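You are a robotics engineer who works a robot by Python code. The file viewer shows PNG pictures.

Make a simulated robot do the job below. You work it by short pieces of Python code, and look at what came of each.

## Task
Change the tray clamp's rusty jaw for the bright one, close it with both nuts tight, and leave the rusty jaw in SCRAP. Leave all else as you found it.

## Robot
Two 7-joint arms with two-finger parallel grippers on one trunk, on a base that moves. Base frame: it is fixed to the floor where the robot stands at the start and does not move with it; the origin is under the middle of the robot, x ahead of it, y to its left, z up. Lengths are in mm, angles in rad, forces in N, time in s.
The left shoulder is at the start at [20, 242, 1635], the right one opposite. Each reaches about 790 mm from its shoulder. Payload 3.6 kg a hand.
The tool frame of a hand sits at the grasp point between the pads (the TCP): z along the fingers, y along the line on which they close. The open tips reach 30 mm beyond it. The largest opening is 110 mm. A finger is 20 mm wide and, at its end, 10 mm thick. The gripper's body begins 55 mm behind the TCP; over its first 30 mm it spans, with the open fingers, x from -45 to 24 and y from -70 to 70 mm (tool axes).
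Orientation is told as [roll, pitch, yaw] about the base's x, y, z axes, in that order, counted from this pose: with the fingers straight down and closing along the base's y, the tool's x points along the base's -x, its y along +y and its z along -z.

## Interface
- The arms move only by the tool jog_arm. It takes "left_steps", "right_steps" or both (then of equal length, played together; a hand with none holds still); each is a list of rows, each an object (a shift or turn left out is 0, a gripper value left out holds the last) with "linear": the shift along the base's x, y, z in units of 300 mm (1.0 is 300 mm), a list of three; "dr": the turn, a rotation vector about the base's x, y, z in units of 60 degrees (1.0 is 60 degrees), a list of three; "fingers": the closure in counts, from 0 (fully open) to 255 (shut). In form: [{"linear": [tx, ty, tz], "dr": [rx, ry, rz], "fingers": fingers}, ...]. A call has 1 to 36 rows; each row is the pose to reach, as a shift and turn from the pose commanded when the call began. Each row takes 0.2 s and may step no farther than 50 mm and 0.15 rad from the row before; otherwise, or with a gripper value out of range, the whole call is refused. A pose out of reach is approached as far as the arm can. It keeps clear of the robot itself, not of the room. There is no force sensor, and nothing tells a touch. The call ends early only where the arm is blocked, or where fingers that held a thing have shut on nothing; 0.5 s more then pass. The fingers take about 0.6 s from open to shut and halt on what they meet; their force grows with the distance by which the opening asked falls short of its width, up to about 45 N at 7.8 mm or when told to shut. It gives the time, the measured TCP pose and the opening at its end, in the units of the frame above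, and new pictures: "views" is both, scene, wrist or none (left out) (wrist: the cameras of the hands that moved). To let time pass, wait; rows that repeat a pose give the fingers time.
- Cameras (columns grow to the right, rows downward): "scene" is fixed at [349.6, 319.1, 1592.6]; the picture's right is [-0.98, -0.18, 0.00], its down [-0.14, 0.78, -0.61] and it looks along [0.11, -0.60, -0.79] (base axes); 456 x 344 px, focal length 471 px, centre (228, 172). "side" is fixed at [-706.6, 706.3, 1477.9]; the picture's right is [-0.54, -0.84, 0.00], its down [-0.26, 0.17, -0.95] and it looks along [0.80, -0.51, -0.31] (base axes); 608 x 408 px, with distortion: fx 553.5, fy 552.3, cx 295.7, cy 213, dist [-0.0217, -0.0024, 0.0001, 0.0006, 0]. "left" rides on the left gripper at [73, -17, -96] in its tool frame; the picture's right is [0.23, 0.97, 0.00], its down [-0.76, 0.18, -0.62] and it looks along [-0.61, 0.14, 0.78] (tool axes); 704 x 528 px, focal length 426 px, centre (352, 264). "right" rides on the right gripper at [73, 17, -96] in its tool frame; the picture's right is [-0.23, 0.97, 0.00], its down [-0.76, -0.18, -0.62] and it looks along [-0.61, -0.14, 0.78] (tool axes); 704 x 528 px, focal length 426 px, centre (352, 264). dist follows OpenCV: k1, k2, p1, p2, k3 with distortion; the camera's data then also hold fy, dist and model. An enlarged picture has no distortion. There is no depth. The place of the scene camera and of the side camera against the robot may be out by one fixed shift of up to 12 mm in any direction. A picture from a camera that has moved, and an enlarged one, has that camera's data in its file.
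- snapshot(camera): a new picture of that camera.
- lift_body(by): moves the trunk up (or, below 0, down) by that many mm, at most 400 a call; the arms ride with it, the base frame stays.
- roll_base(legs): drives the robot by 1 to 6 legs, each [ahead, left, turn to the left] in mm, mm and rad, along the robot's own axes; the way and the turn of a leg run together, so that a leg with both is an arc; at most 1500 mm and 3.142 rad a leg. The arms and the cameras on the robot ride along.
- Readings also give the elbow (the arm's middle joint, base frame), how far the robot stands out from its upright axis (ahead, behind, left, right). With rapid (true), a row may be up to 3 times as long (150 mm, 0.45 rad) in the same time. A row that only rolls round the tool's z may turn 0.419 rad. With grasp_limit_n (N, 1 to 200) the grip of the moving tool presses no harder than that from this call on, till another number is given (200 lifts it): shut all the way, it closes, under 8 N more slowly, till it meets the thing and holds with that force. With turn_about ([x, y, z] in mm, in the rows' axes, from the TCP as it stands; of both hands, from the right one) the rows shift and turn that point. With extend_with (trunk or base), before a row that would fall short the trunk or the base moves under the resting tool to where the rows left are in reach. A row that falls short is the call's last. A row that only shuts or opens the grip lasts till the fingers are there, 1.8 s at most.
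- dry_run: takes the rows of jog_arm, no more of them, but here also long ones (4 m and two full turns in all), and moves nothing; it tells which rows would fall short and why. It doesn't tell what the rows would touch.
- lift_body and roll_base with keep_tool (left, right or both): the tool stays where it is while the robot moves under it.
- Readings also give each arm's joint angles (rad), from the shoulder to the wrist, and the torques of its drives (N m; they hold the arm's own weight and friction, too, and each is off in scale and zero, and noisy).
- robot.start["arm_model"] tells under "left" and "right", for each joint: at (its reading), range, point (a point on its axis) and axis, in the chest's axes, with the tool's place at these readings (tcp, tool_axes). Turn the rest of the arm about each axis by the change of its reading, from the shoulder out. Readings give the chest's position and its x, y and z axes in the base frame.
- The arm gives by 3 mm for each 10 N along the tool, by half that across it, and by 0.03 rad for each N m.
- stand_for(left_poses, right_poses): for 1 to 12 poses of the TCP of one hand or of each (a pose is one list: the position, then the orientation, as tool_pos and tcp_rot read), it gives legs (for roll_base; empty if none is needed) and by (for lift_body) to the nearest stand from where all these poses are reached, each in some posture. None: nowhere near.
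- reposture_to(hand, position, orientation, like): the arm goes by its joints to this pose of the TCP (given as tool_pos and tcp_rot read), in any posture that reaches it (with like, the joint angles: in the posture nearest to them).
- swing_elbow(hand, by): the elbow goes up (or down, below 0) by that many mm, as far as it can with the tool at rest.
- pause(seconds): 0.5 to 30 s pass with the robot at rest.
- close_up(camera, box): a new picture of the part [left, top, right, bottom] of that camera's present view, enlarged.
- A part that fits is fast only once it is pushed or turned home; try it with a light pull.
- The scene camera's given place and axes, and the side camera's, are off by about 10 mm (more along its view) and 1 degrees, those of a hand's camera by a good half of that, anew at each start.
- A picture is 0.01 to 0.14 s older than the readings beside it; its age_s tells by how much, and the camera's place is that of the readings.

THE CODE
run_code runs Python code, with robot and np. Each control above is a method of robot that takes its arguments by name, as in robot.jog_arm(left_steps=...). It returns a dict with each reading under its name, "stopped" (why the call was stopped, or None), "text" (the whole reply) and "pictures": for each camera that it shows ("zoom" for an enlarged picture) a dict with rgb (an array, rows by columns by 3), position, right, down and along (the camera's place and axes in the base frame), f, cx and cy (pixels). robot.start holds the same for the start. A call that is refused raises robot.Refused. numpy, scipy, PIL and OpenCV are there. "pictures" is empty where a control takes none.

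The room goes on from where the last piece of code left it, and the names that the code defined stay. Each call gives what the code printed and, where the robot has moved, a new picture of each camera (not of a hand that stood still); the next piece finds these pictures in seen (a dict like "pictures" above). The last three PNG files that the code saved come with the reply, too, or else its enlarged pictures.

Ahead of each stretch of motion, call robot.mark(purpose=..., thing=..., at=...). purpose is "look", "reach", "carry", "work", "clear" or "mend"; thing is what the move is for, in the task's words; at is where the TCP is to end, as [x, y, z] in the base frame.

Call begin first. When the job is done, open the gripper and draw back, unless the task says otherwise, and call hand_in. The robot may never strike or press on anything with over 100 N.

Request:
begin()

```text
The code runs in /workdir/runs/start0.
time: 0.0
left_tool_pos: [278.7, 52.4, 1088.1]
left_tcp_rot: [-0.001, 0.0, 0.001]
left_finger_gap: 109.7
left_joint angles: [-0.01, -0.049, -0.576, 1.494, 0.529, -1.829, 1.155]
left_joint torques: [5.93, -4.63, 0.08, 5.91, -0.04, -0.01, 0.0]
left_elbow: [44.4, 210.5, 1327.2]
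right_tool_pos: [366.7, -302.2, 1134.4]
right_tcp_rot: [0.0, -0.001, 0.0]
right_finger_gap: 109.9
right_joint angles: [0.091, 0.127, 0.052, 1.553, 0.799, -2.028, 0.621]
right_joint torques: [6.79, 1.81, 0.74, 5.36, 0.02, -0.01, 0.05]
right_elbow: [78.7, -281.5, 1331.4]
trunk travel left (down, up): [-748.0, 15.0]
robot x, y, heading: [-1.2, 0.5, -0.0]
stands out: [424.0, 323.0, 302.0, 373.0]
chest position: [0.4, -0.0, 1634.2]
chest axes: [[1.0, 0.0, 0.0001], [0.0, 1.0, 0.0001], [-0.0001, -0.0001, 1.0]]
at 0 s; pictures: scene, right, left, side
```

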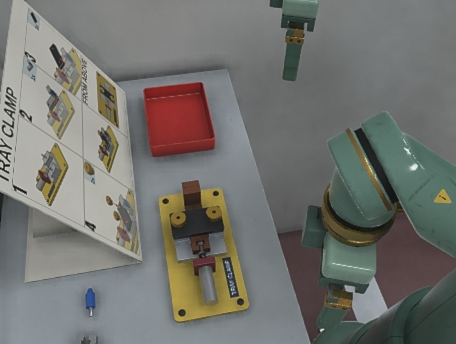

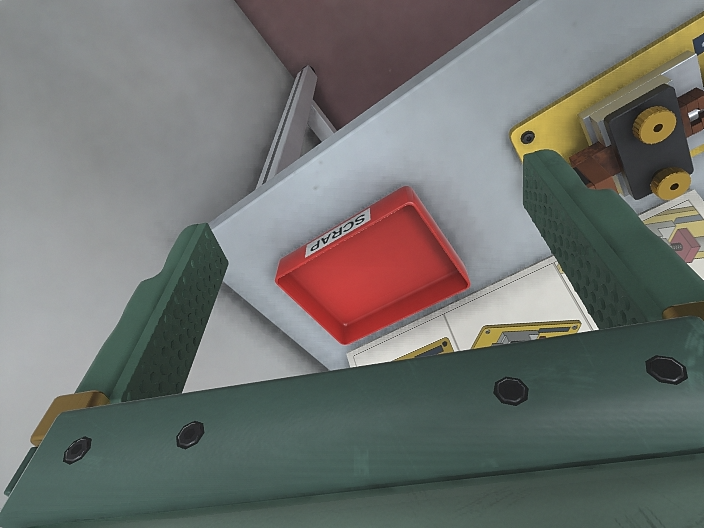

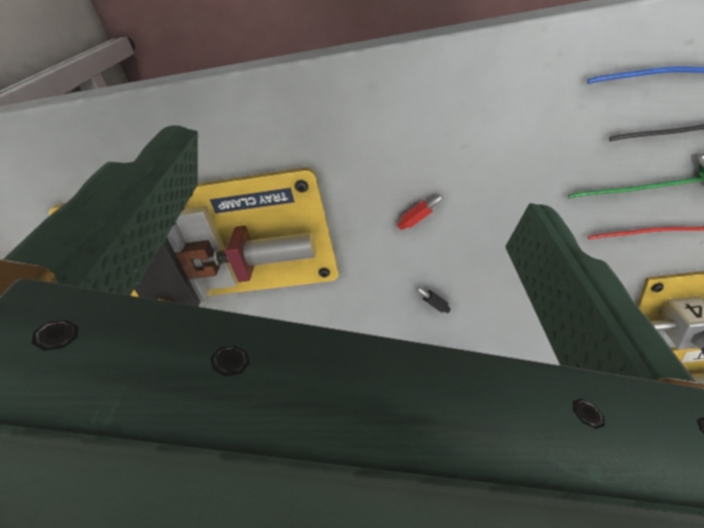

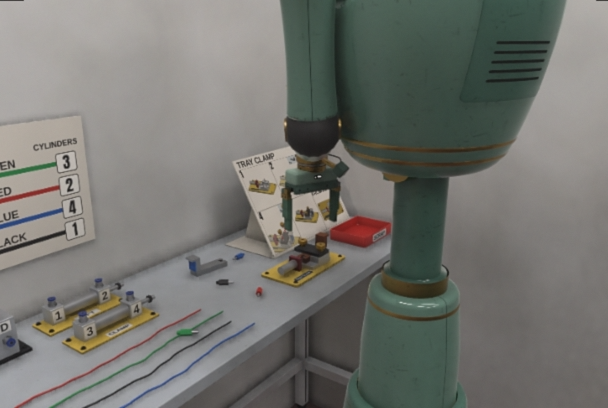

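```python
from PIL import Image
import numpy as np
def cu(cam, box, name):
    r = robot.close_up(camera=cam, box=box)
    p = r['pictures']['zoom']
    Image.fromarray(p['rgb']).save(name)
    return p
print(robot.start.keys())
for k,v in robot.start['pictures'].items():
    print(k, {a:b for a,b in v.items() if a!='rgb'})
p1=cu('scene',[0,0,160,140],'a.png')
p2=cu('scene',[0,130,160,270],'b.png')
p3=cu('scene',[130,170,280,330],'c.png')
print(p1['rgb'].shape)
```

```text
dict_keys(['stopped', 'text', 'time', 'left_tool_pos', 'left_tcp_rot', 'left_finger_gap', 'left_joint angles', 'left_joint torques', 'left_elbow', 'right_tool_pos', 'right_tcp_rot', 'right_finger_gap', 'right_joint angles', 'right_joint torques', 'right_elbow', 'trunk travel left (down, up)', 'robot x, y, heading', 'stands out', 'chest position', 'chest axes', 'pictures', 'arm_model'])
scene {'position': array([ 349.6,  319.1, 1592.6]), 'right': array([-0.984 , -0.1782,  0.    ]), 'down': array([-0.1409,  0.7778, -0.6126]), 'along': array([ 0.1092, -0.6028, -0.7904]), 'f': 471.3, 'cx': 228.0, 'cy': 172.0, 'age_s': 0.037}
right {'position': array([ 292.3, -287.3, 1230.9]), 'right': array([ 2.273e-01,  9.739e-01, -1.000e-04]), 'down': array([ 0.7617, -0.1777,  0.6231]), 'along': array([ 0.6067, -0.1417, -0.7822]), 'f': 426.5, 'cx': 352.0, 'cy': 264.0, 'age_s': 0.031}
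left {'position': array([ 209.2,   34.5, 1185.7]), 'right': array([-0.2268,  0.974 ,  0.0018]), 'down': array([0.7618, 0.1764, 0.6233]), 'along': array([ 0.6068,  0.1427, -0.782 ]), 'f': 426.5, 'cx': 352.0, 'cy': 264.0, 'age_s': 0.045}
side {'position': array([-706.6,  706.3, 1477.9]), 'right': array([-0.5395, -0.842 ,  0.    ]), 'down': array([-0.2605,  0.1669, -0.9509]), 'along': array([ 0.8006, -0.5131, -0.3094]), 'f': 553.5, 'cx': 295.7, 'cy': 213.0, 'fy': 552.3, 'dist': array([-0.0217, -0.0024,  0.0001,  0.0006,  0.    ]), 'model': 'radial', 'age_s': 0.036}
(344, 456, 3)
at 0 s; pictures: a.png, b.png, c.png
```

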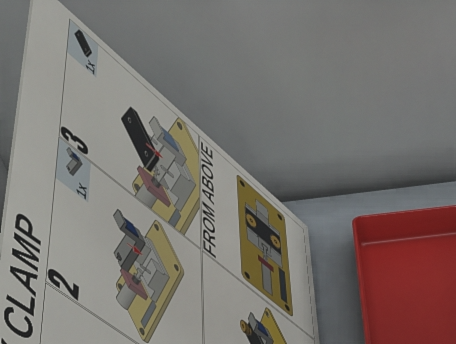

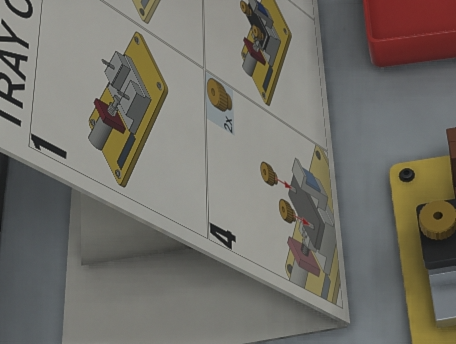

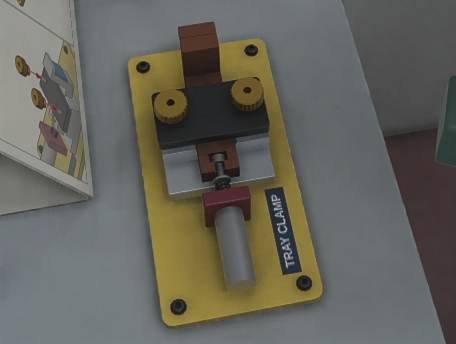

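```python
def zoom(cam,cx,cy,z=6):
    W,H={'scene':(456,344),'side':(608,408),'left':(704,528),'right':(704,528)}[cam]
    w,h=W/z,H/z
    l=min(max(cx-w/2,0),W-w); t=min(max(cy-h/2,0),H-h)
    r=robot.close_up(camera=cam,box=[l,t,l+w,t+h])
    return r['pictures']['zoom']
def mosaic(ps,name,cols=2,scale=1.0,rot=0):
    ims=[np.rot90(p['rgb'] if isinstance(p,dict) else p,rot) for p in ps]
    while len(ims)%cols: ims.append(np.zeros_like(ims[0]))
    rows=[np.hstack(ims[i:i+cols]) for i in range(0,len(ims),cols)]
    im=Image.fromarray(np.vstack(rows))
    if scale!=1: im=im.resize((int(im.width*scale),int(im.height*scale)),Image.LANCZOS)
    im.save(name)
ps=[zoom('scene',52,172),zoom('scene',58,112),zoom('scene',65,65),zoom('scene',120,218),zoom('scene',108,148),zoom('scene',108,100)]
mosaic(ps,'a.png',3,1.5,rot=-1)
ps2=[zoom('side',205,265),zoom('side',305,260),zoom('side',265,190),zoom('side',285,235)]
mosaic(ps2,'b.png',2,1.3)
ps3=[zoom('scene',197,210),zoom('scene',203,255),zoom('scene',90,330),zoom('scene',205,300)]
mosaic(ps3,'c.png',2,1.7)
```

```text
at 0 s; pictures: a.png, b.png, c.png
```

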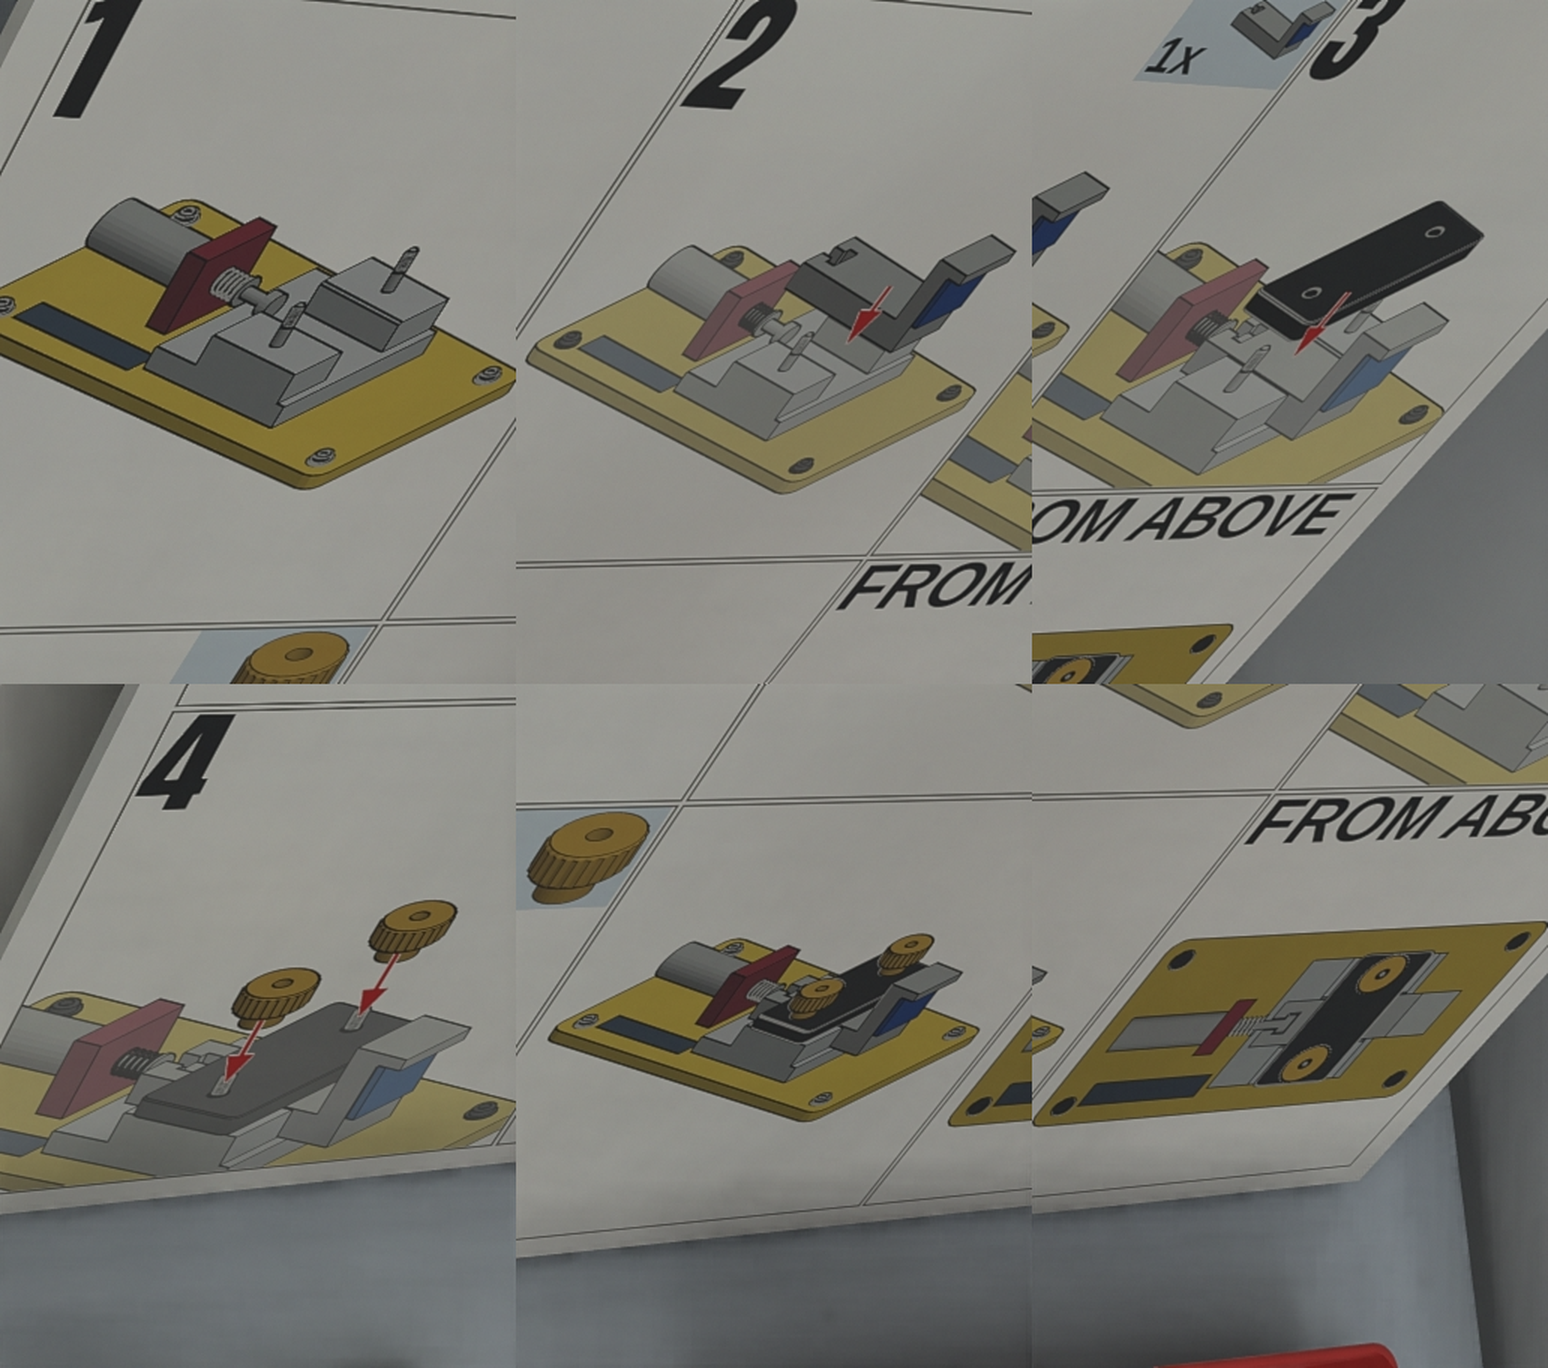

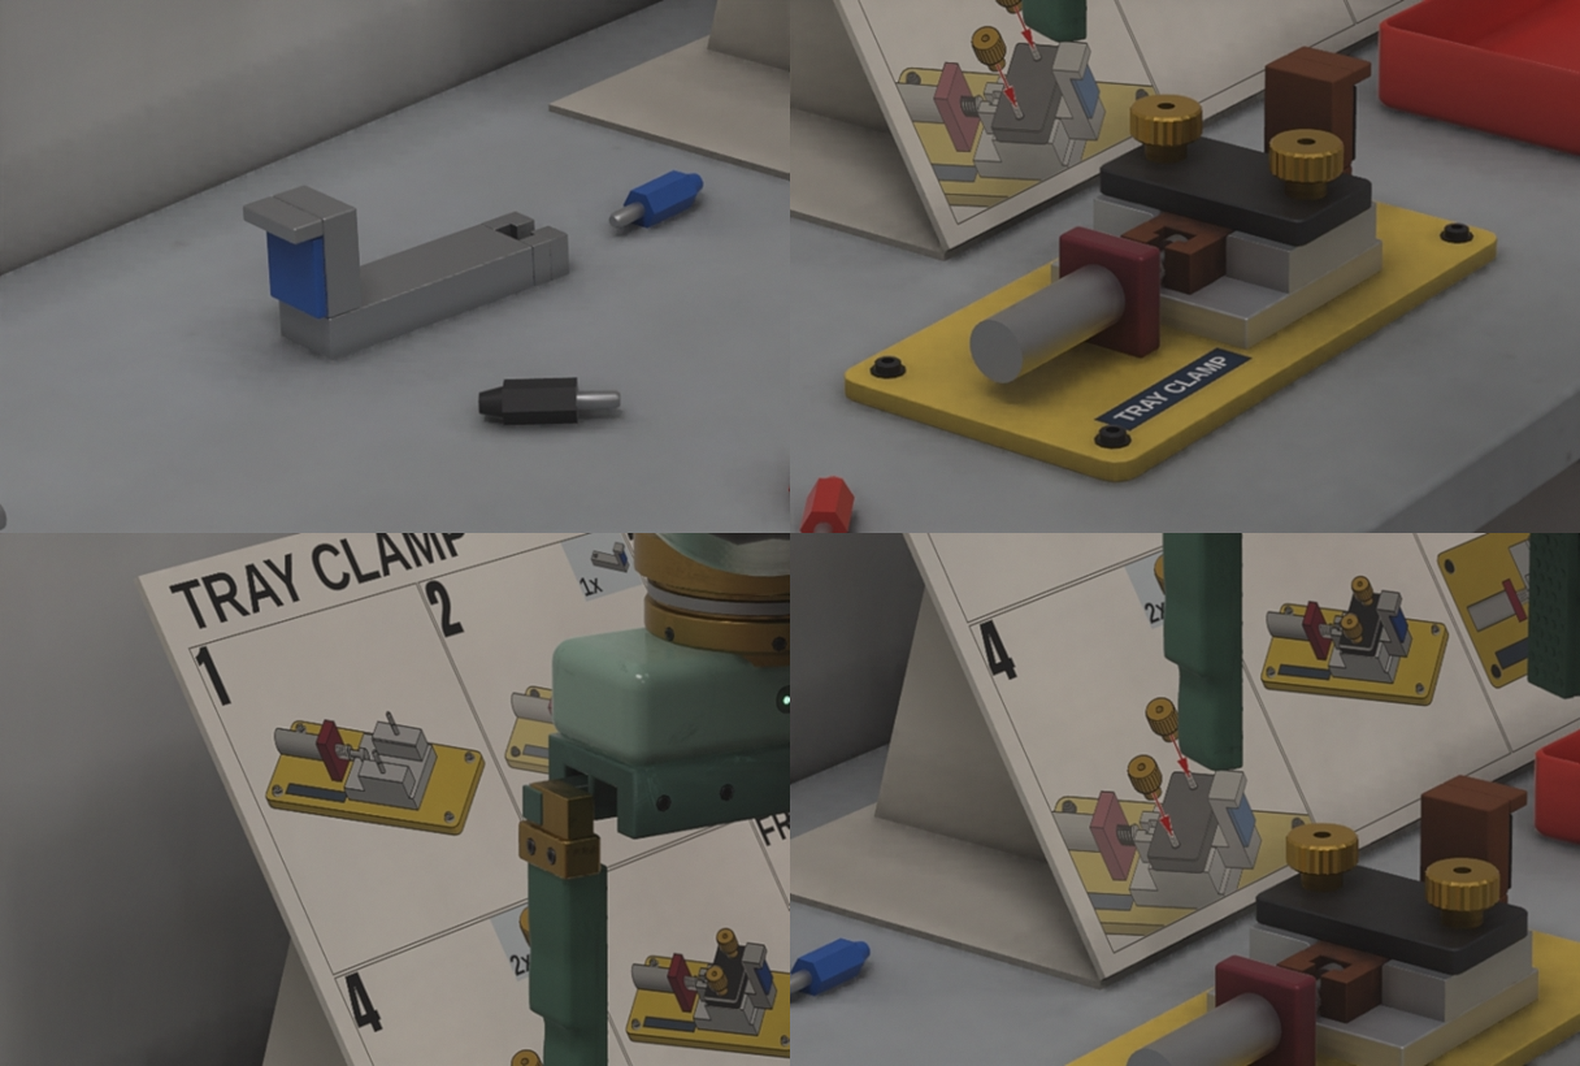

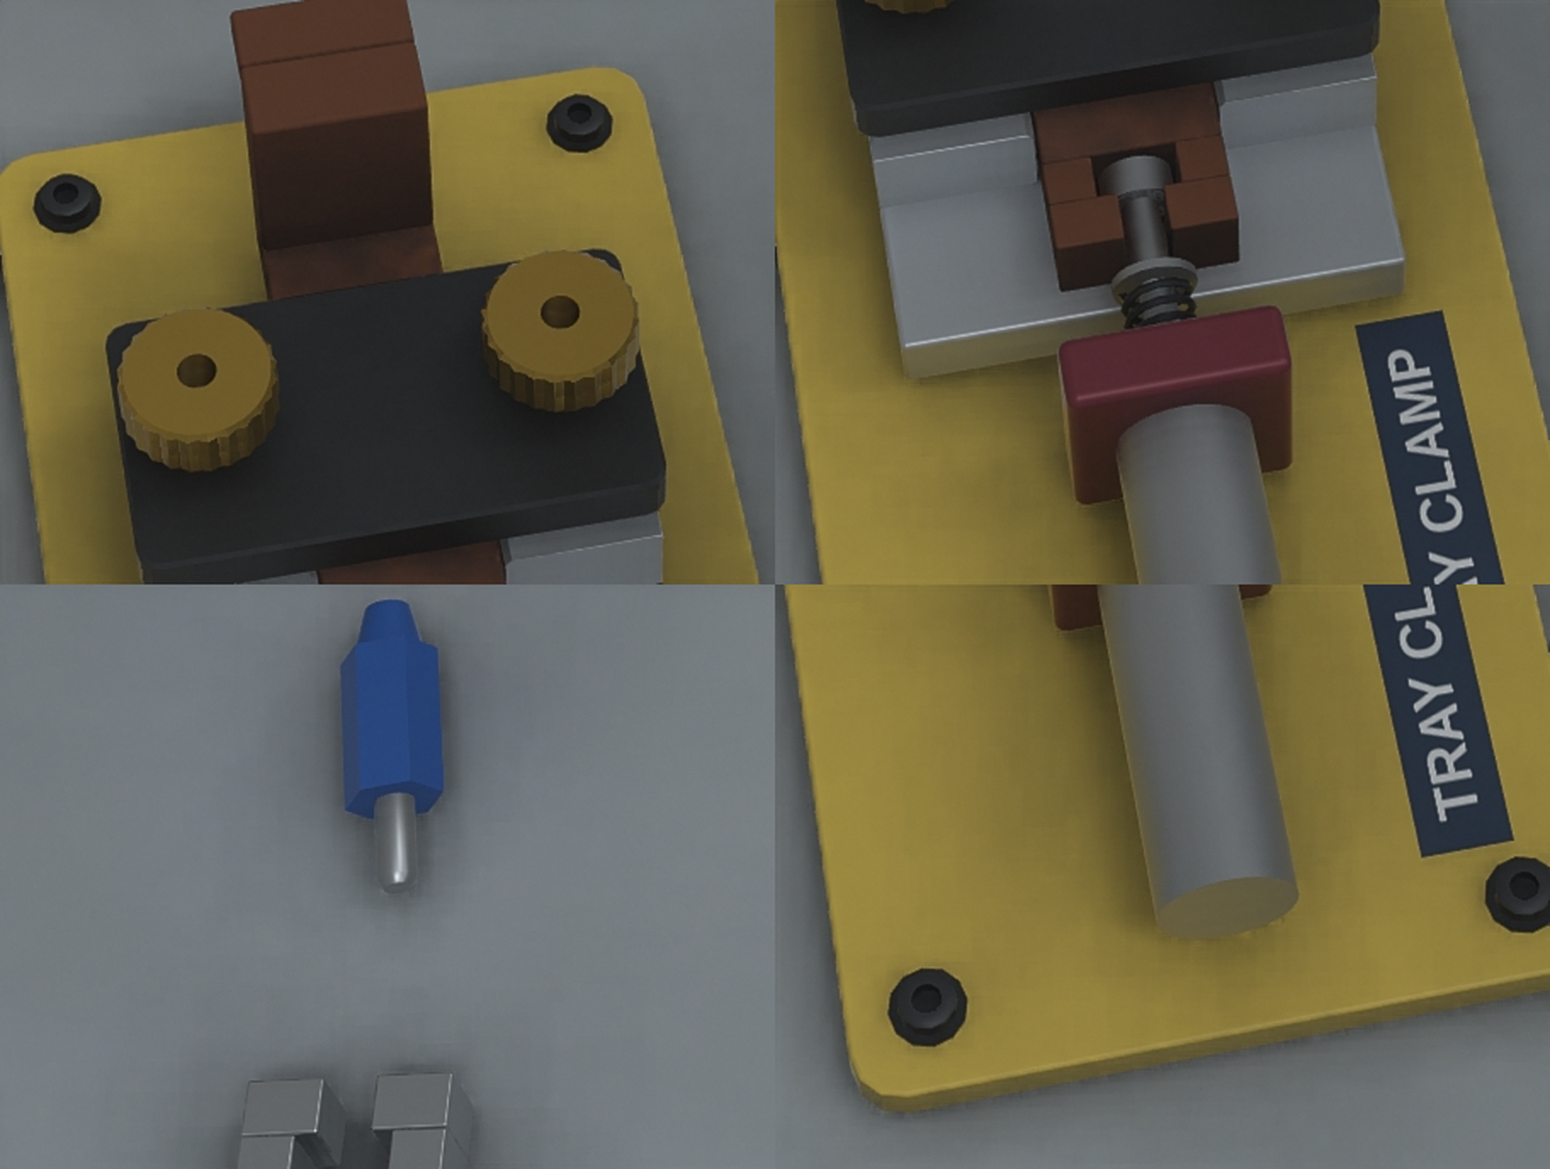

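```python
Z={}
Z['r0a']=zoom('right',640,150,5)
Z['r0b']=zoom('right',560,150,5)
Z['l0a']=zoom('left',200,255,5)
Z['l0b']=zoom('left',290,225,4)
mosaic([Z['r0a'],Z['r0b'],Z['l0a'],Z['l0b']],'a.png',2,1)
for k,v in Z.items():
    print(k, {a:b for a,b in v.items() if a!='rgb'})
print(robot.start['arm_model'])
```

```text
r0a {'position': array([ 292.3, -287.3, 1230.9]), 'right': array([ 2.273e-01,  9.739e-01, -1.000e-04]), 'down': array([ 0.7617, -0.1777,  0.6231]), 'along': array([ 0.6067, -0.1417, -0.7822]), 'f': 2132.3, 'cx': -1056.0, 'cy': 834.0, 'age_s': 0.031}
r0b {'position': array([ 292.3, -287.3, 1230.9]), 'right': array([ 2.273e-01,  9.739e-01, -1.000e-04]), 'down': array([ 0.7617, -0.1777,  0.6231]), 'along': array([ 0.6067, -0.1417, -0.7822]), 'f': 2132.3, 'cx': -688.0, 'cy': 834.0, 'age_s': 0.031}
l0a {'position': array([ 209.2,   34.5, 1185.7]), 'right': array([-0.2268,  0.974 ,  0.0018]), 'down': array([0.7618, 0.1764, 0.6233]), 'along': array([ 0.6068,  0.1427, -0.782 ]), 'f': 2132.3, 'cx': 1112.0, 'cy': 309.0, 'age_s': 0.045}
l0b {'position': array([ 209.2,   34.5, 1185.7]), 'right': array([-0.2268,  0.974 ,  0.0018]), 'down': array([0.7618, 0.1764, 0.6233]), 'along': array([ 0.6068,  0.1427, -0.782 ]), 'f': 1705.8, 'cx': 600.0, 'cy': 420.0, 'age_s': 0.045}
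{'left': {'at': [-0.01047, -0.04922, -0.57561, 1.49383, 0.52936, -1.82928, 1.15454], 'range': [[-1.15192, 2.96706], [-0.40143, 2.56563], [-2.56563, 2.56563], [0.03491, 2.51327], [-2.86234, 2.86234], [-2.86234, 2.86234], [-3.00197, 3.00197]], 'point': [[19.6, 173.8, 0.2], [19.6, 241.9, 0.2], [18.7, 237.2, -93.2], [40.9, 210.6, -310.8], [115.7, 160.1, -345.3], [279.4, 53.2, -356.8], [279.4, 53.2, -411.8]], 'axis': [[0.0, -1.0, 0.0001], [0.9999, 0.0, -0.0103], [0.0102, 0.0493, 0.9987], [-0.5439, -0.8378, 0.0469], [-0.8358, 0.5459, 0.0586], [-0.7919, -0.35, 0.5004], [0.0003, 0.0001, 1.0]], 'slides': [False, False, False, False, False, False, False], 'tcp': [279.4, 53.2, -546.8], 'tool_axes': [[-1.0, 0.0001, 0.0003], [0.0001, 1.0, -0.0001], [-0.0003, -0.0001, -1.0]]}, 'right': {'at': [0.09076, 0.12758, 0.05323, 1.55369, 0.79919, -2.0279, 0.62169], 'range': [[-1.15192, 2.96706], [-0.40143, 2.56563], [-2.56563, 2.56563], [0.03491, 2.51327], [-2.86234, 2.86234], [-2.86234, 2.86234], [-3.00197, 3.00197]], 'point': [[19.6, -173.5, 0.3], [19.6, -241.6, 0.3], [28.1, -253.5, -92.2], [76.7, -282.8, -305.1], [170.6, -291.6, -326.5], [365.5, -302.3, -310.7], [365.5, -302.3, -365.7]], 'axis': [[0.0, -1.0, 0.0001], [-0.9959, 0.0, -0.0909], [0.0901, -0.1273, -0.9878], [-0.0644, -0.9905, 0.1218], [0.9952, -0.0549, 0.0805], [0.5042, -0.7039, -0.5002], [-0.0002, -0.0001, -1.0]], 'slides': [False, False, False, False, False, False, False], 'tcp': [365.4, -302.3, -500.7], 'tool_axes': [[-1.0, 0.0, 0.0002], [0.0, 1.0, -0.0001], [-0.0002, -0.0001, -1.0]]}}
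at 0 s; pictures: a.png
```

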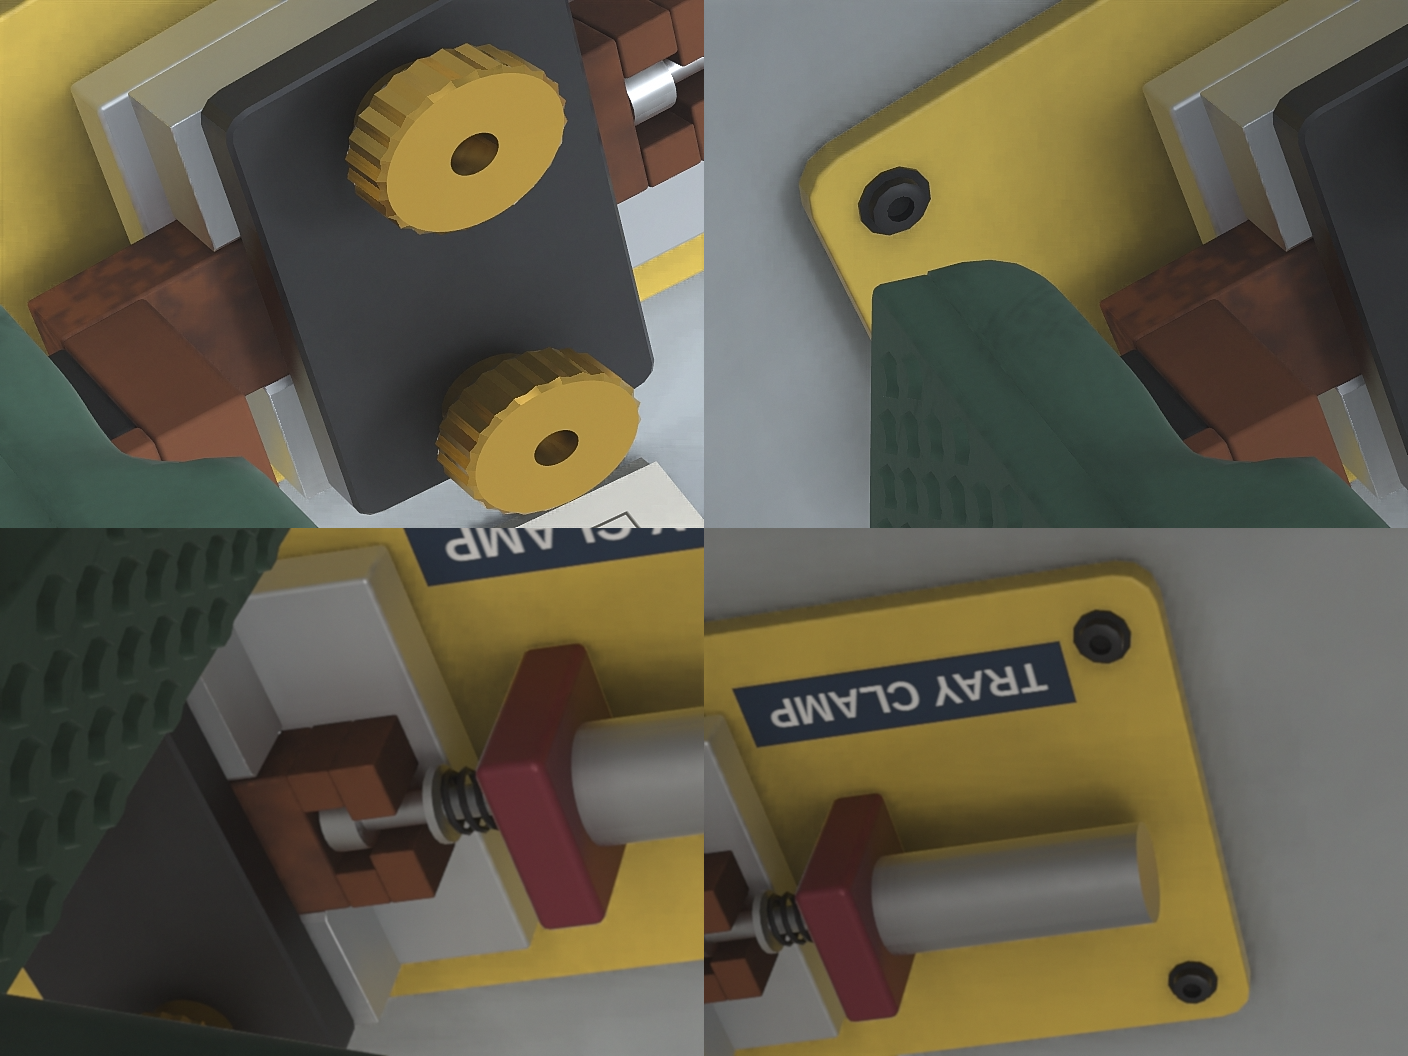

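```python
from scipy.spatial.transform import Rotation as Rot
from scipy.optimize import least_squares
import cv2
R0=np.diag([-1.,1,-1])
def Rtool(rpy): return Rot.from_euler('xyz',rpy).as_matrix()@R0
state=robot.start
IM={}
def reg(name,p,cam,st=None):
    st=st or state
    d=dict(p); d['cam']=cam
    if cam in('left','right'):
        d['tp']=np.array(st[cam+'_tool_pos'],float); d['tR']=Rtool(st[cam+'_tcp_rot'])
    IM[name]=d; return d
for i,p in enumerate(ps3): reg('sc%d'%i,p,'scene')
for i,p in enumerate(ps2): reg('sd%d'%i,p,'side')
for k,p in Z.items(): reg(k,p,'right' if k[0]=='r' else 'left')
def orth(M):
    u,s,vt=np.linalg.svd(M); return u@vt
for k in ['r0a','l0a']:
    d=IM[k]; Rc=np.array([d['right'],d['down'],d['along']]).T
    print(k, d['tR'].T@(d['position']-d['tp']), (d['tR'].T@Rc).T)
CAL={c:np.zeros(6) for c in ['scene','side','left','right']}
def campose(d,cal=None):
    c=(cal or CAL)[d['cam']]
    Rc=orth(np.array([d['right'],d['down'],d['along']]).T)
    return np.array(d['position'])+Rc@c[:3], Rc@Rot.from_rotvec(c[3:]).as_matrix()
def proj(d,P,cal=None):
    if isinstance(d,str): d=IM[d]
    o,Rc=campose(d,cal); q=(np.asarray(P,float)-o)@Rc
    return np.stack([d['f']*q[...,0]/q[...,2]+d['cx'],d['f']*q[...,1]/q[...,2]+d['cy']],-1)
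def ray(d,uv):
    if isinstance(d,str): d=IM[d]
    o,Rc=campose(d); v=Rc@np.array([(uv[0]-d['cx'])/d['f'],(uv[1]-d['cy'])/d['f'],1]); return o,v/np.linalg.norm(v)
def onz(d,uv,z):
    o,v=ray(d,uv); return o+v*(z-o[2])/v[2]
def tri(obs):
    A=np.zeros((3,3));b=np.zeros(3);rs=[]
    for n,uv in obs:
        o,v=ray(n,uv); M=np.eye(3)-np.outer(v,v); A+=M;b+=M@o; rs.append((o,M))
    P=np.linalg.solve(A,b); return P,[round(float(np.linalg.norm(M@(P-o))),2) for o,M in rs]
def sc(i,x,y): return ('sc%d'%i,((x-775.2*(i%2))/1.7,(y-584.8*(i//2))/1.7))
def sd(i,x,y): return ('sd%d'%i,((x-790.4*(i%2))/1.3,(y-533*(i//2))/1.3))
print(ps2[0]['rgb'].shape)
OBS={
'nutF':[sc(0,196,371),sd(1,1166,106),('r0a',(556,447))],
'nutN':[sc(0,560,312),sd(1,1306,141),('r0a',(475,153))],
'Snr':[sc(0,578,113),sd(1,1456,227),('r0b',(197,208))],
'Snl':[sc(3,1524,886),sd(1,1112,431),('l0b',(397,116))],
'Sfl':[sc(3,926,998),sd(1,887,361),('l0b',(488,462))],
'blkNL':[sc(1,1402,260),sd(1,1247,320),('l0a',(367,51))],
'bluetip':[sc(2,395,884),sd(0,614,222)],
}
np.set_printoptions(precision=2,suppress=True)
for k,o in OBS.items(): print(k,*tri(o))
```

```text
r0a [ 74.30346282  14.9        -96.57435174] [[-2.27299786e-01  9.73900000e-01  3.27299912e-04]
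 [-7.62322719e-01 -1.77700000e-01 -6.22337989e-01]
 [-6.05917497e-01 -1.41700000e-01  7.82806309e-01]]
l0a [ 69.51786525 -17.92808213 -97.58212071] [[ 0.22582589  0.97422403 -0.00277423]
 [-0.76197602  0.17501472 -0.62347533]
 [-0.6069424   0.14287506  0.78185752]]
(410, 608, 3)
nutF [502.53 -81.8  931.5 ] [5.34, 7.87, 3.99]
nutN [ 447.87 -104.04  931.3 ] [5.13, 8.24, 5.28]
Snr [ 460.06 -178.16  879.4 ] [4.31, 10.14, 7.08]
Snl [378.04  24.57 879.7 ] [4.84, 10.94, 8.5]
Sfl [463.41  59.35 881.24] [6.08, 10.48, 8.12]
blkNL [415.11 -52.43 885.89] [4.41, 12.12, 10.48]
bluetip [609.13  80.77 867.97] [6.35, 6.35]
at 0 s; pictures: none, as the robot has not moved
```

```python
a=reg('scRf',zoom('scene',293,55),'scene')
b=reg('scLf',zoom('scene',335,305),'scene')
c=reg('scTray',zoom('scene',180,120,4),'scene')
d=reg('scCard',zoom('scene',85,250,3),'scene')
mosaic([a,b,c,d],'a.png',2,1.5)
a=reg('sdLf',zoom('side',310,205),'side')
b=reg('sdTray',zoom('side',360,232),'side')
c=reg('sdPl',zoom('side',240,285),'side')
d=reg('sdW',zoom('side',300,300,2),'side')
print([x['rgb'].shape for x in (a,b,c,d)])
mosaic([x['rgb'][:408] for x in (a,b,c,d)],'b.png',2,1.25)
a=reg('rF1',zoom('right',205,255,5),'right')
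b=reg('rF2',zoom('right',550,180,5),'right')
c=reg('lF1',zoom('left',175,160,5),'left')
d=reg('lF2',zoom('left',540,240,5),'left')
mosaic([a,b,c,d],'c.png',2,1)
for k in ['scene','left','right']: reg(k+'0',robot.start['pictures'][k],k)
```

```text
[(410, 608, 3), (410, 608, 3), (410, 608, 3), (410, 608, 3)]
at 0 s; pictures: a.png, b.png, c.png
```

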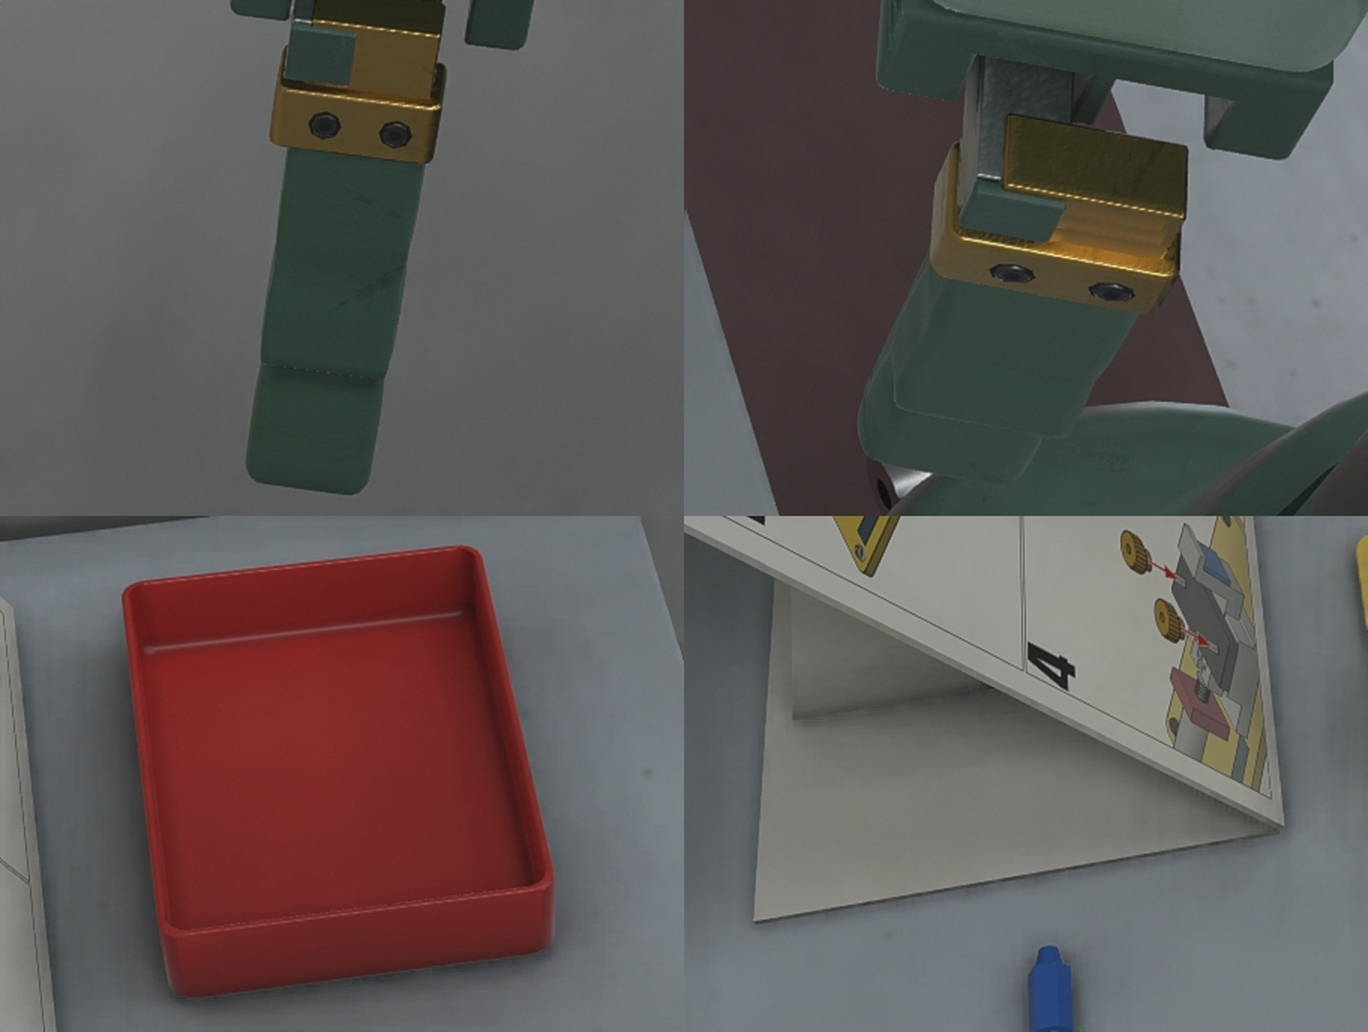

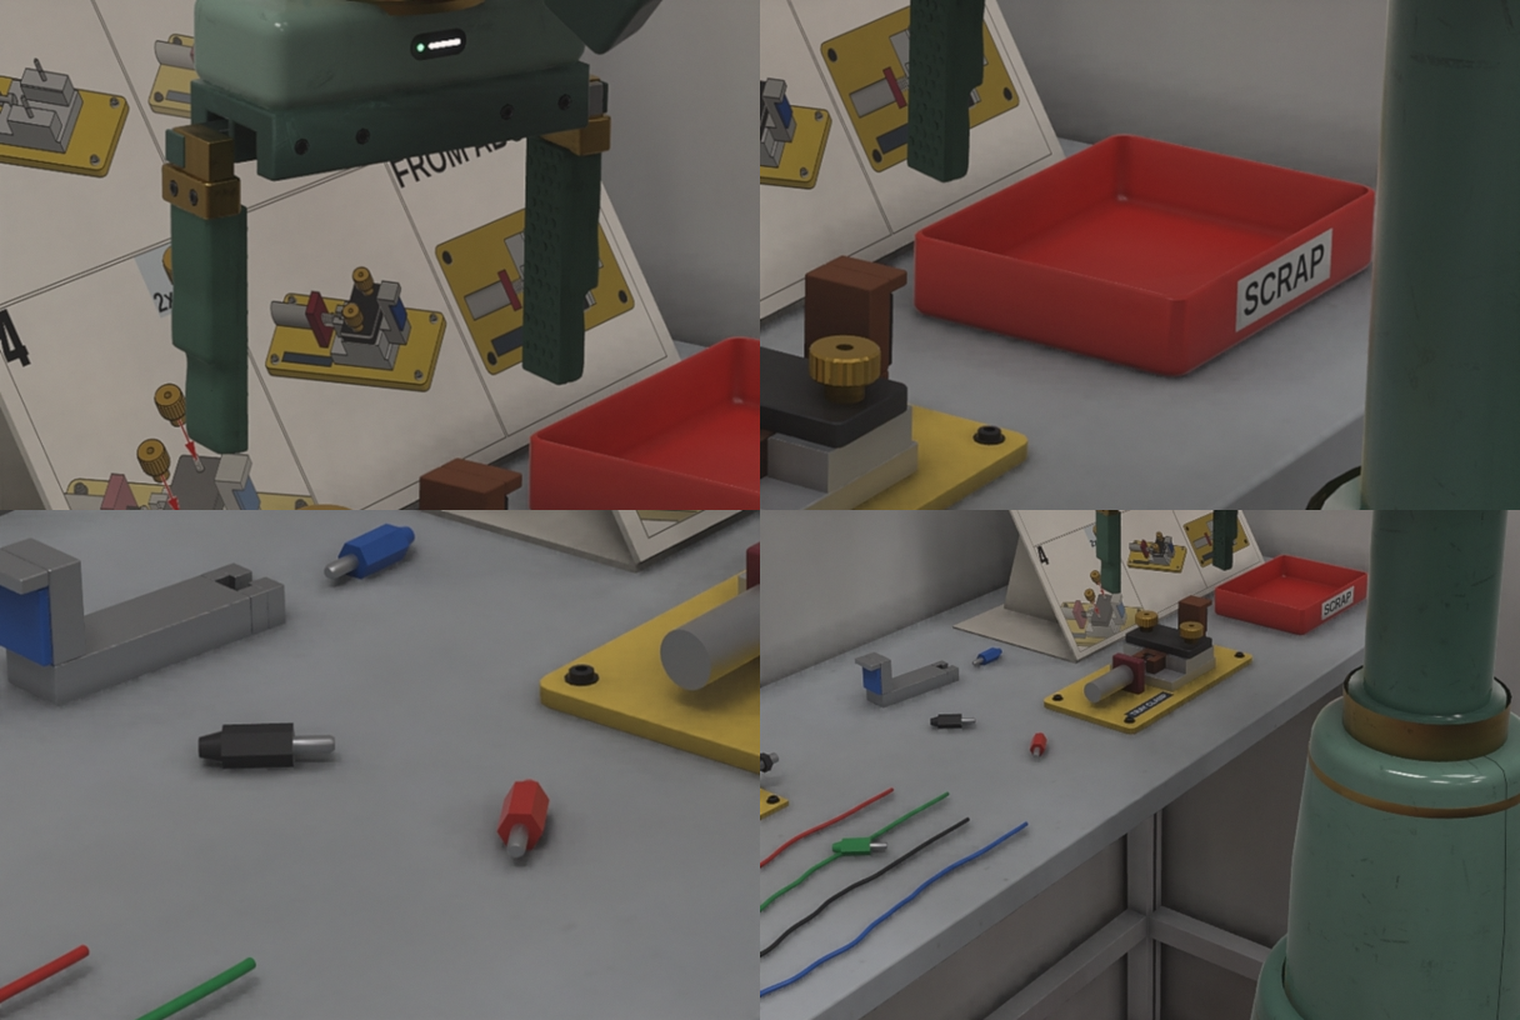

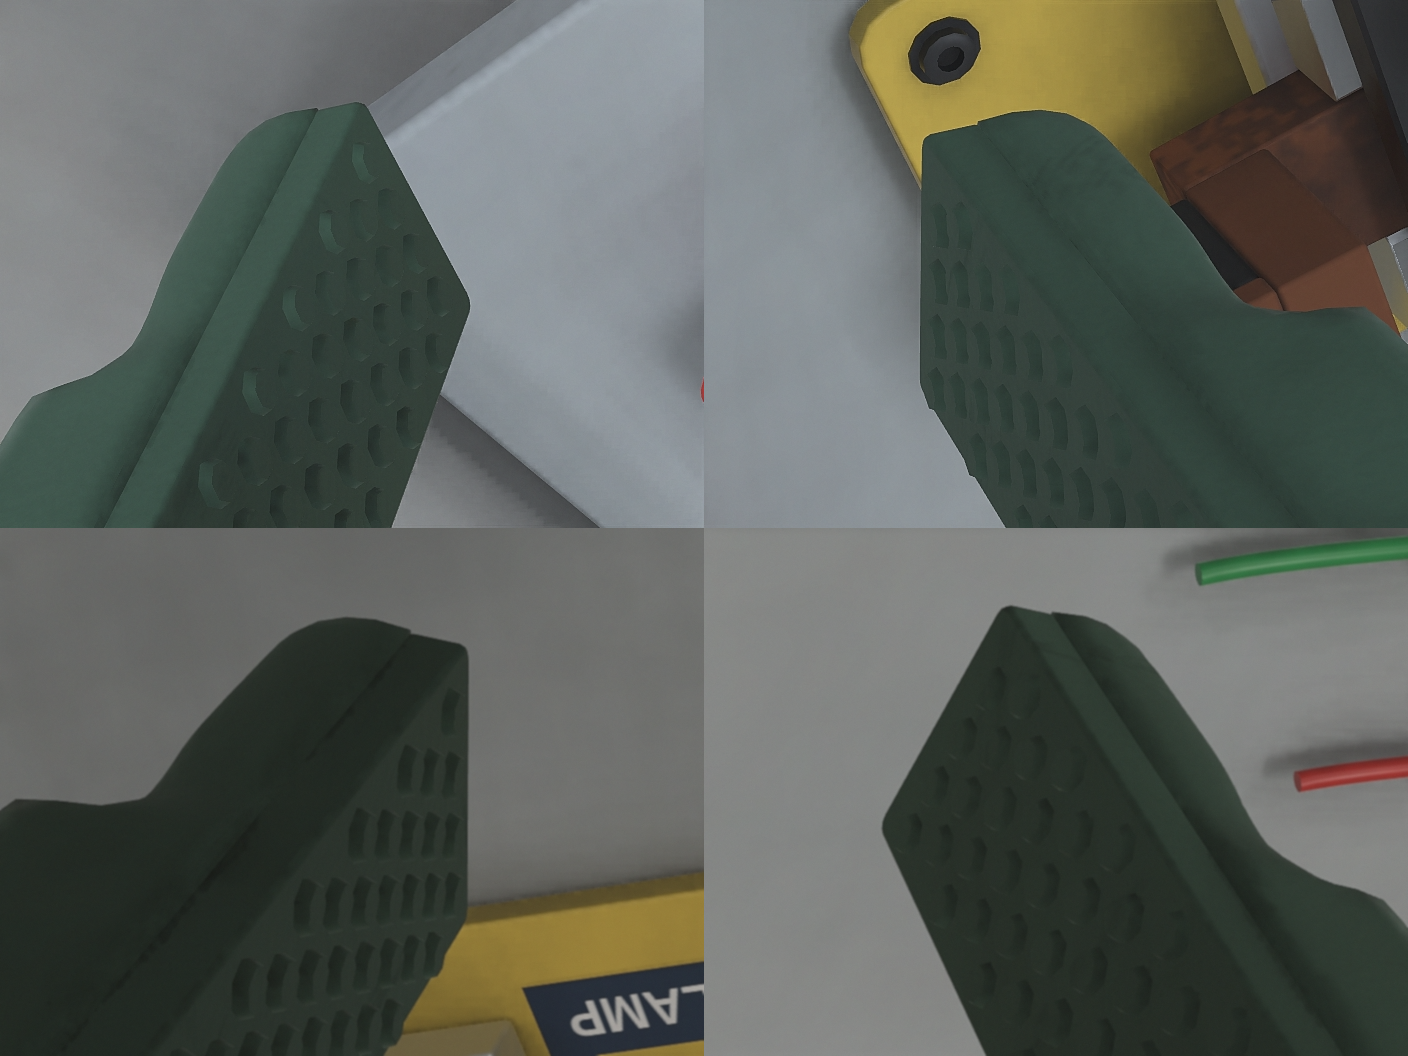

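```python
PAR={}; PRI={}
def par(n,v,s=None):
    PAR[n]=float(v)
    if s: PRI[n]=(float(v),s)
for c in CAL:
    hand=c in('left','right')
    for i in range(6): par(f'{c}{i}',0,(4 if hand else 10) if i<3 else (0.008 if hand else 0.015))
for n,v in dict(cx=475,cy=-93,cyaw=-1.18,ur=70,ul=-148,vs=46,ws=879,vn=30,wn=931,ub=-60,vb=40,wb=886,ug=-25,wg=900,uj=-55,vj=13,wj=900,up=35,wp=945,ulip=60).items(): par(n,v,100)
par('jv0',0,0.3);par('hw',10,1);par('tipz',30,0.5)
def CF(p,u,v,w):
    c,s=np.cos(p['cyaw']),np.sin(p['cyaw'])
    return np.array([p['cx']+c*u-s*v,p['cy']+s*u+c*v,w])
def toC(P,p=PAR):
    c,s=np.cos(p['cyaw']),np.sin(p['cyaw']); x,y=P[0]-p['cx'],P[1]-p['cy']
    return np.array([c*x+s*y,-s*x+c*y,P[2]])
PT={}
for nm,s in (('N',-1),('F',1)):
    PT['nut'+nm]=lambda p,d,s=s:CF(p,0,s*p['vn'],p['wn'])
    PT['Sr'+nm]=lambda p,d,s=s:CF(p,p['ur'],s*p['vs'],p['ws'])
    PT['Sl'+nm]=lambda p,d,s=s:CF(p,p['ul'],s*p['vs'],p['ws'])
    PT['blk'+nm]=lambda p,d,s=s:CF(p,p['ub'],s*p['vb'],p['wb'])
    PT['gT'+nm]=lambda p,d,s=s:CF(p,p['ug'],s*p['vb'],p['wg'])
    PT['gB'+nm]=lambda p,d,s=s:CF(p,p['ug'],s*p['vb'],p['wb'])
    PT['jE'+nm]=lambda p,d,s=s:CF(p,p['uj'],p['jv0']+s*p['vj'],p['wj'])
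    PT['jEb'+nm]=lambda p,d,s=s:CF(p,p['uj'],p['jv0']+s*p['vj'],p['wb'])
    PT['pT'+nm]=lambda p,d,s=s:CF(p,p['up'],p['jv0']+s*p['vj'],p['wp'])
    PT['pB'+nm]=lambda p,d,s=s:CF(p,p['up'],p['jv0']+s*p['vj'],p['wj'])
    PT['lip'+nm]=lambda p,d,s=s:CF(p,p['ulip'],p['jv0']+s*p['vj'],p['wp'])
for sx in (1,-1):
    for sy in (1,-1):
        PT[f'pad{sx}{sy}']=lambda p,d,sx=sx,sy=sy:d['tp']+d['tR']@np.array([sx*p['hw'],sy*d.get('gap',110)/2,p['tipz']])
OB=[]
def add(pt,o,s=1.5): OB.append((pt,o[0],np.array(o[1],float),s))
def free(pt,obs,s=2):
    P,_=tri(obs)
    for i in range(3): par(f'{pt}_{i}',P[i],200)
    PT[pt]=lambda p,d,pt=pt:np.array([p[f'{pt}_{i}'] for i in range(3)])
    for o in obs: add(pt,o,s)
for k,n in dict(nutF='nutF',nutN='nutN',Snr='SrN',Snl='SlN',Sfl='SlF',blkNL='blkN').items():
    for o in OBS[k]: add(n,o,1.0 if k[0]!='b' else 2)
add('SrF',sc(0,65,192),1)
for pt,o in [('blkF',sc(1,902,345)),('blkF',('l0a',(530,418))),('gTN',sc(1,1375,76)),('gTF',sc(1,874,161)),('gTN',sd(1,1289,256)),('gTF',sd(1,1094,203)),
 ('gBN',sc(1,1376,126)),('gBF',sc(1,882,209)),('gBN',sd(1,1289,293)),('jEN',sc(1,1238,210)),('jEF',sc(1,1055,241)),('jEN',('l0a',(375,235))),('jEF',('l0a',(433,367))),('jEN',sd(1,1190,257)),
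 ('jEbN',sc(1,1238,261)),('jEbF',sc(1,1061,291)),('jEbN',('l0a',(397,187))),('jEbN',sd(1,1190,293)),
 ('pTN',sc(0,426,108)),('pTF',sc(0,254,134)),('pTN',sd(1,1333,82)),('pTF',sd(1,1266,65)),('pBN',sc(0,433,224)),('pBF',sc(0,263,249)),('pBN',('r0a',(149,299))),('lipF',sc(0,232,12)),('lipN',sd(1,1370,62)),('lipF',sd(1,1304,46))]: add(pt,o,2.5)
for pt,o in [('pad1-1',('rF1',(365,100))),('pad-1-1',('rF1',(472,302))),('pad11',('rF2',(219,136))),('pad-11',('rF2',(216,385))),('pad1-1',('lF1',(468,118))),('pad-1-1',('lF1',(467,389))),('pad11',('lF2',(301,75))),('pad-11',('lF2',(176,299)))]: add(pt,o,3)
free('cardFL',[('scCard',((1284-684)/1.5,(826-516)/1.5)),('sdPl',(640/1.25,(563-510)/1.25))])
free('cardBL',[('scCard',((754-684)/1.5,(919-516)/1.5)),sd(0,549,104)])
free('redw',[('lF2',(1298-704,782-528)),('sdPl',(86/1.25,(951-510)/1.25))],3)
free('grw',[('lF2',(1199-704,574-528)),('sdPl',(253/1.25,(963-510)/1.25))],3)
free('trayNL',[('scTray',(548/1.5,(886-516)/1.5)),('sdTray',((1176-760)/1.25,299/1.25))],4)
free('trayFL',[('scTray',(166/1.5,(934-516)/1.5)),('sdTray',((916-760)/1.25,236/1.25))],4)
free('trayFR',[('scTray',(126/1.5,(586-516)/1.5)),('sdTray',((1122-760)/1.25,136/1.25))],4)
free('trayNR',[('scTray',(477/1.5,(548-516)/1.5)),('sdTray',((1373-760)/1.25,189/1.25))],4)
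def calof(p): return {c:np.array([p[f'{c}{i}'] for i in range(6)]) for c in CAL}
def solve(verbose=True):
    names=list(PAR)
    def res(x,detail=False):
        p=dict(zip(names,x)); cal=calof(p); r=[]; cp={}
        for pt,im,uv,s in OB:
            d=IM[im]
            if im not in cp: cp[im]=campose(d,cal)
            o,Rc=cp[im]; P=PT[pt](p,d)
            g=d.get('grp')
            if g and not pt.startswith('pad'):
                e=np.array([p[f'{g}_{i}'] for i in range(6)])
                P=P-e[:3]; P=P-np.cross(e[3:],P-d['tp'])
            q=(P-o)@Rc
            r.append((np.array([d['f']*q[0]/q[2]+d['cx'],d['f']*q[1]/q[2]+d['cy']])-uv)/s)
        if detail: return r
        return np.concatenate(r+[[(p[n]-m)/s for n,(m,s) in PRI.items()]])
    so=least_squares(res,[PAR[n] for n in names],x_scale='jac',loss='soft_l1',f_scale=2)
    PAR.update(zip(names,map(float,so.x))); CAL.update(calof(PAR))
    global SD
    SD=dict(zip(names,np.sqrt(np.diag(np.linalg.inv(so.jac.T@so.jac)))))
    print('cost',so.cost,len(OB))
    for o,r in zip(OB,res(so.x,True)):
        if np.abs(r).max()>2: print('  big',o[0],o[1],r*o[3])
def grp(g,ims,sp=0.3,sr=0.001):
    for i in range(6): par(f'{g}_{i}',0,sp if i<3 else sr)
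    for n in ims: IM[n]['grp']=g
grp('gR0',['r0a','r0b','rF1','rF2']);grp('gL0',['l0a','l0b','lF1','lF2'])
solve()
print({k:(round(v,3),round(float(SD[k]),3)) for k,v in PAR.items()})
```

```text
cost 14.775707325985678 71
{'scene0': (-14.52, 3.055), 'scene1': (1.485, 3.476), 'scene2': (3.121, 2.874), 'scene3': (-0.007, 0.004), 'scene4': (0.009, 0.004), 'scene5': (-0.017, 0.003), 'side0': (-2.44, 5.508), 'side1': (1.951, 5.248), 'side2': (6.741, 6.072), 'side3': (-0.003, 0.003), 'side4': (-0.012, 0.004), 'side5': (-0.004, 0.003), 'left0': (-1.985, 0.778), 'left1': (0.174, 0.663), 'left2': (1.332, 0.477), 'left3': (0.001, 0.004), 'left4': (-0.008, 0.005), 'left5': (-0.005, 0.002), 'right0': (-1.144, 0.702), 'right1': (-0.899, 0.751), 'right2': (-4.522, 0.486), 'right3': (0.005, 0.004), 'right4': (-0.003, 0.004), 'right5': (0.005, 0.002), 'cx': (482.526, 1.454), 'cy': (-82.446, 0.974), 'cyaw': (-1.184, 0.002), 'ur': (74.871, 0.398), 'ul': (-138.778, 0.705), 'vs': (46.986, 0.234), 'ws': (870.326, 1.932), 'vn': (29.918, 0.183), 'wn': (923.311, 1.758), 'ub': (-53.66, 0.563), 'vb': (41.643, 0.277), 'wb': (878.484, 2.002), 'ug': (-27.748, 0.566), 'wg': (893.247, 2.062), 'uj': (-48.629, 0.516), 'vj': (14.565, 0.191), 'wj': (894.3, 1.914), 'up': (39.779, 0.397), 'wp': (930.031, 1.869), 'ulip': (65.308, 0.938), 'jv0': (-0.017, 0.178), 'hw': (9.505, 0.085), 'tipz': (30.005, 0.492), 'cardFL_0': (561.176, 2.207), 'cardFL_1': (-10.6, 1.622), 'cardFL_2': (862.916, 2.504), 'cardBL_0': (739.678, 3.189), 'cardBL_1': (61.469, 2.047), 'cardBL_2': (860.152, 3.124), 'redw_0': (379.304, 1.264), 'redw_1': (289.505, 2.353), 'redw_2': (866.152, 1.896), 'grw_0': (344.823, 1.125), 'grw_1': (249.3, 2.109), 'grw_2': (866.236, 1.963), 'trayNL_0': (492.803, 2.827), 'trayNL_1': (-279.273, 3.126), 'trayNL_2':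 (892.739, 3.296), 'trayFL_0': (609.446, 3.379), 'trayFL_1': (-235.776, 3.237), 'trayFL_2': (891.483, 3.564), 'trayFR_0': (670.086, 4.16), 'trayFR_1': (-390.72, 4.446), 'trayFR_2': (890.525, 3.92), 'trayNR_0': (550.912, 3.488), 'trayNR_1': (-432.463, 4.255), 'trayNR_2': (893.452, 3.607), 'gR0_0': (-0.042, 0.298), 'gR0_1': (-0.032, 0.299), 'gR0_2': (-0.028, 0.299), 'gR0_3': (-0.0, 0.001), 'gR0_4': (0.0, 0.001), 'gR0_5': (0.0, 0.001), 'gL0_0': (0.026, 0.297), 'gL0_1': (0.031, 0.299), 'gL0_2': (0.035, 0.299), 'gL0_3': (-0.0, 0.001), 'gL0_4': (-0.0, 0.001), 'gL0_5': (0.0, 0.001)}
at 0 s; pictures: none, as the robot has not moved
```

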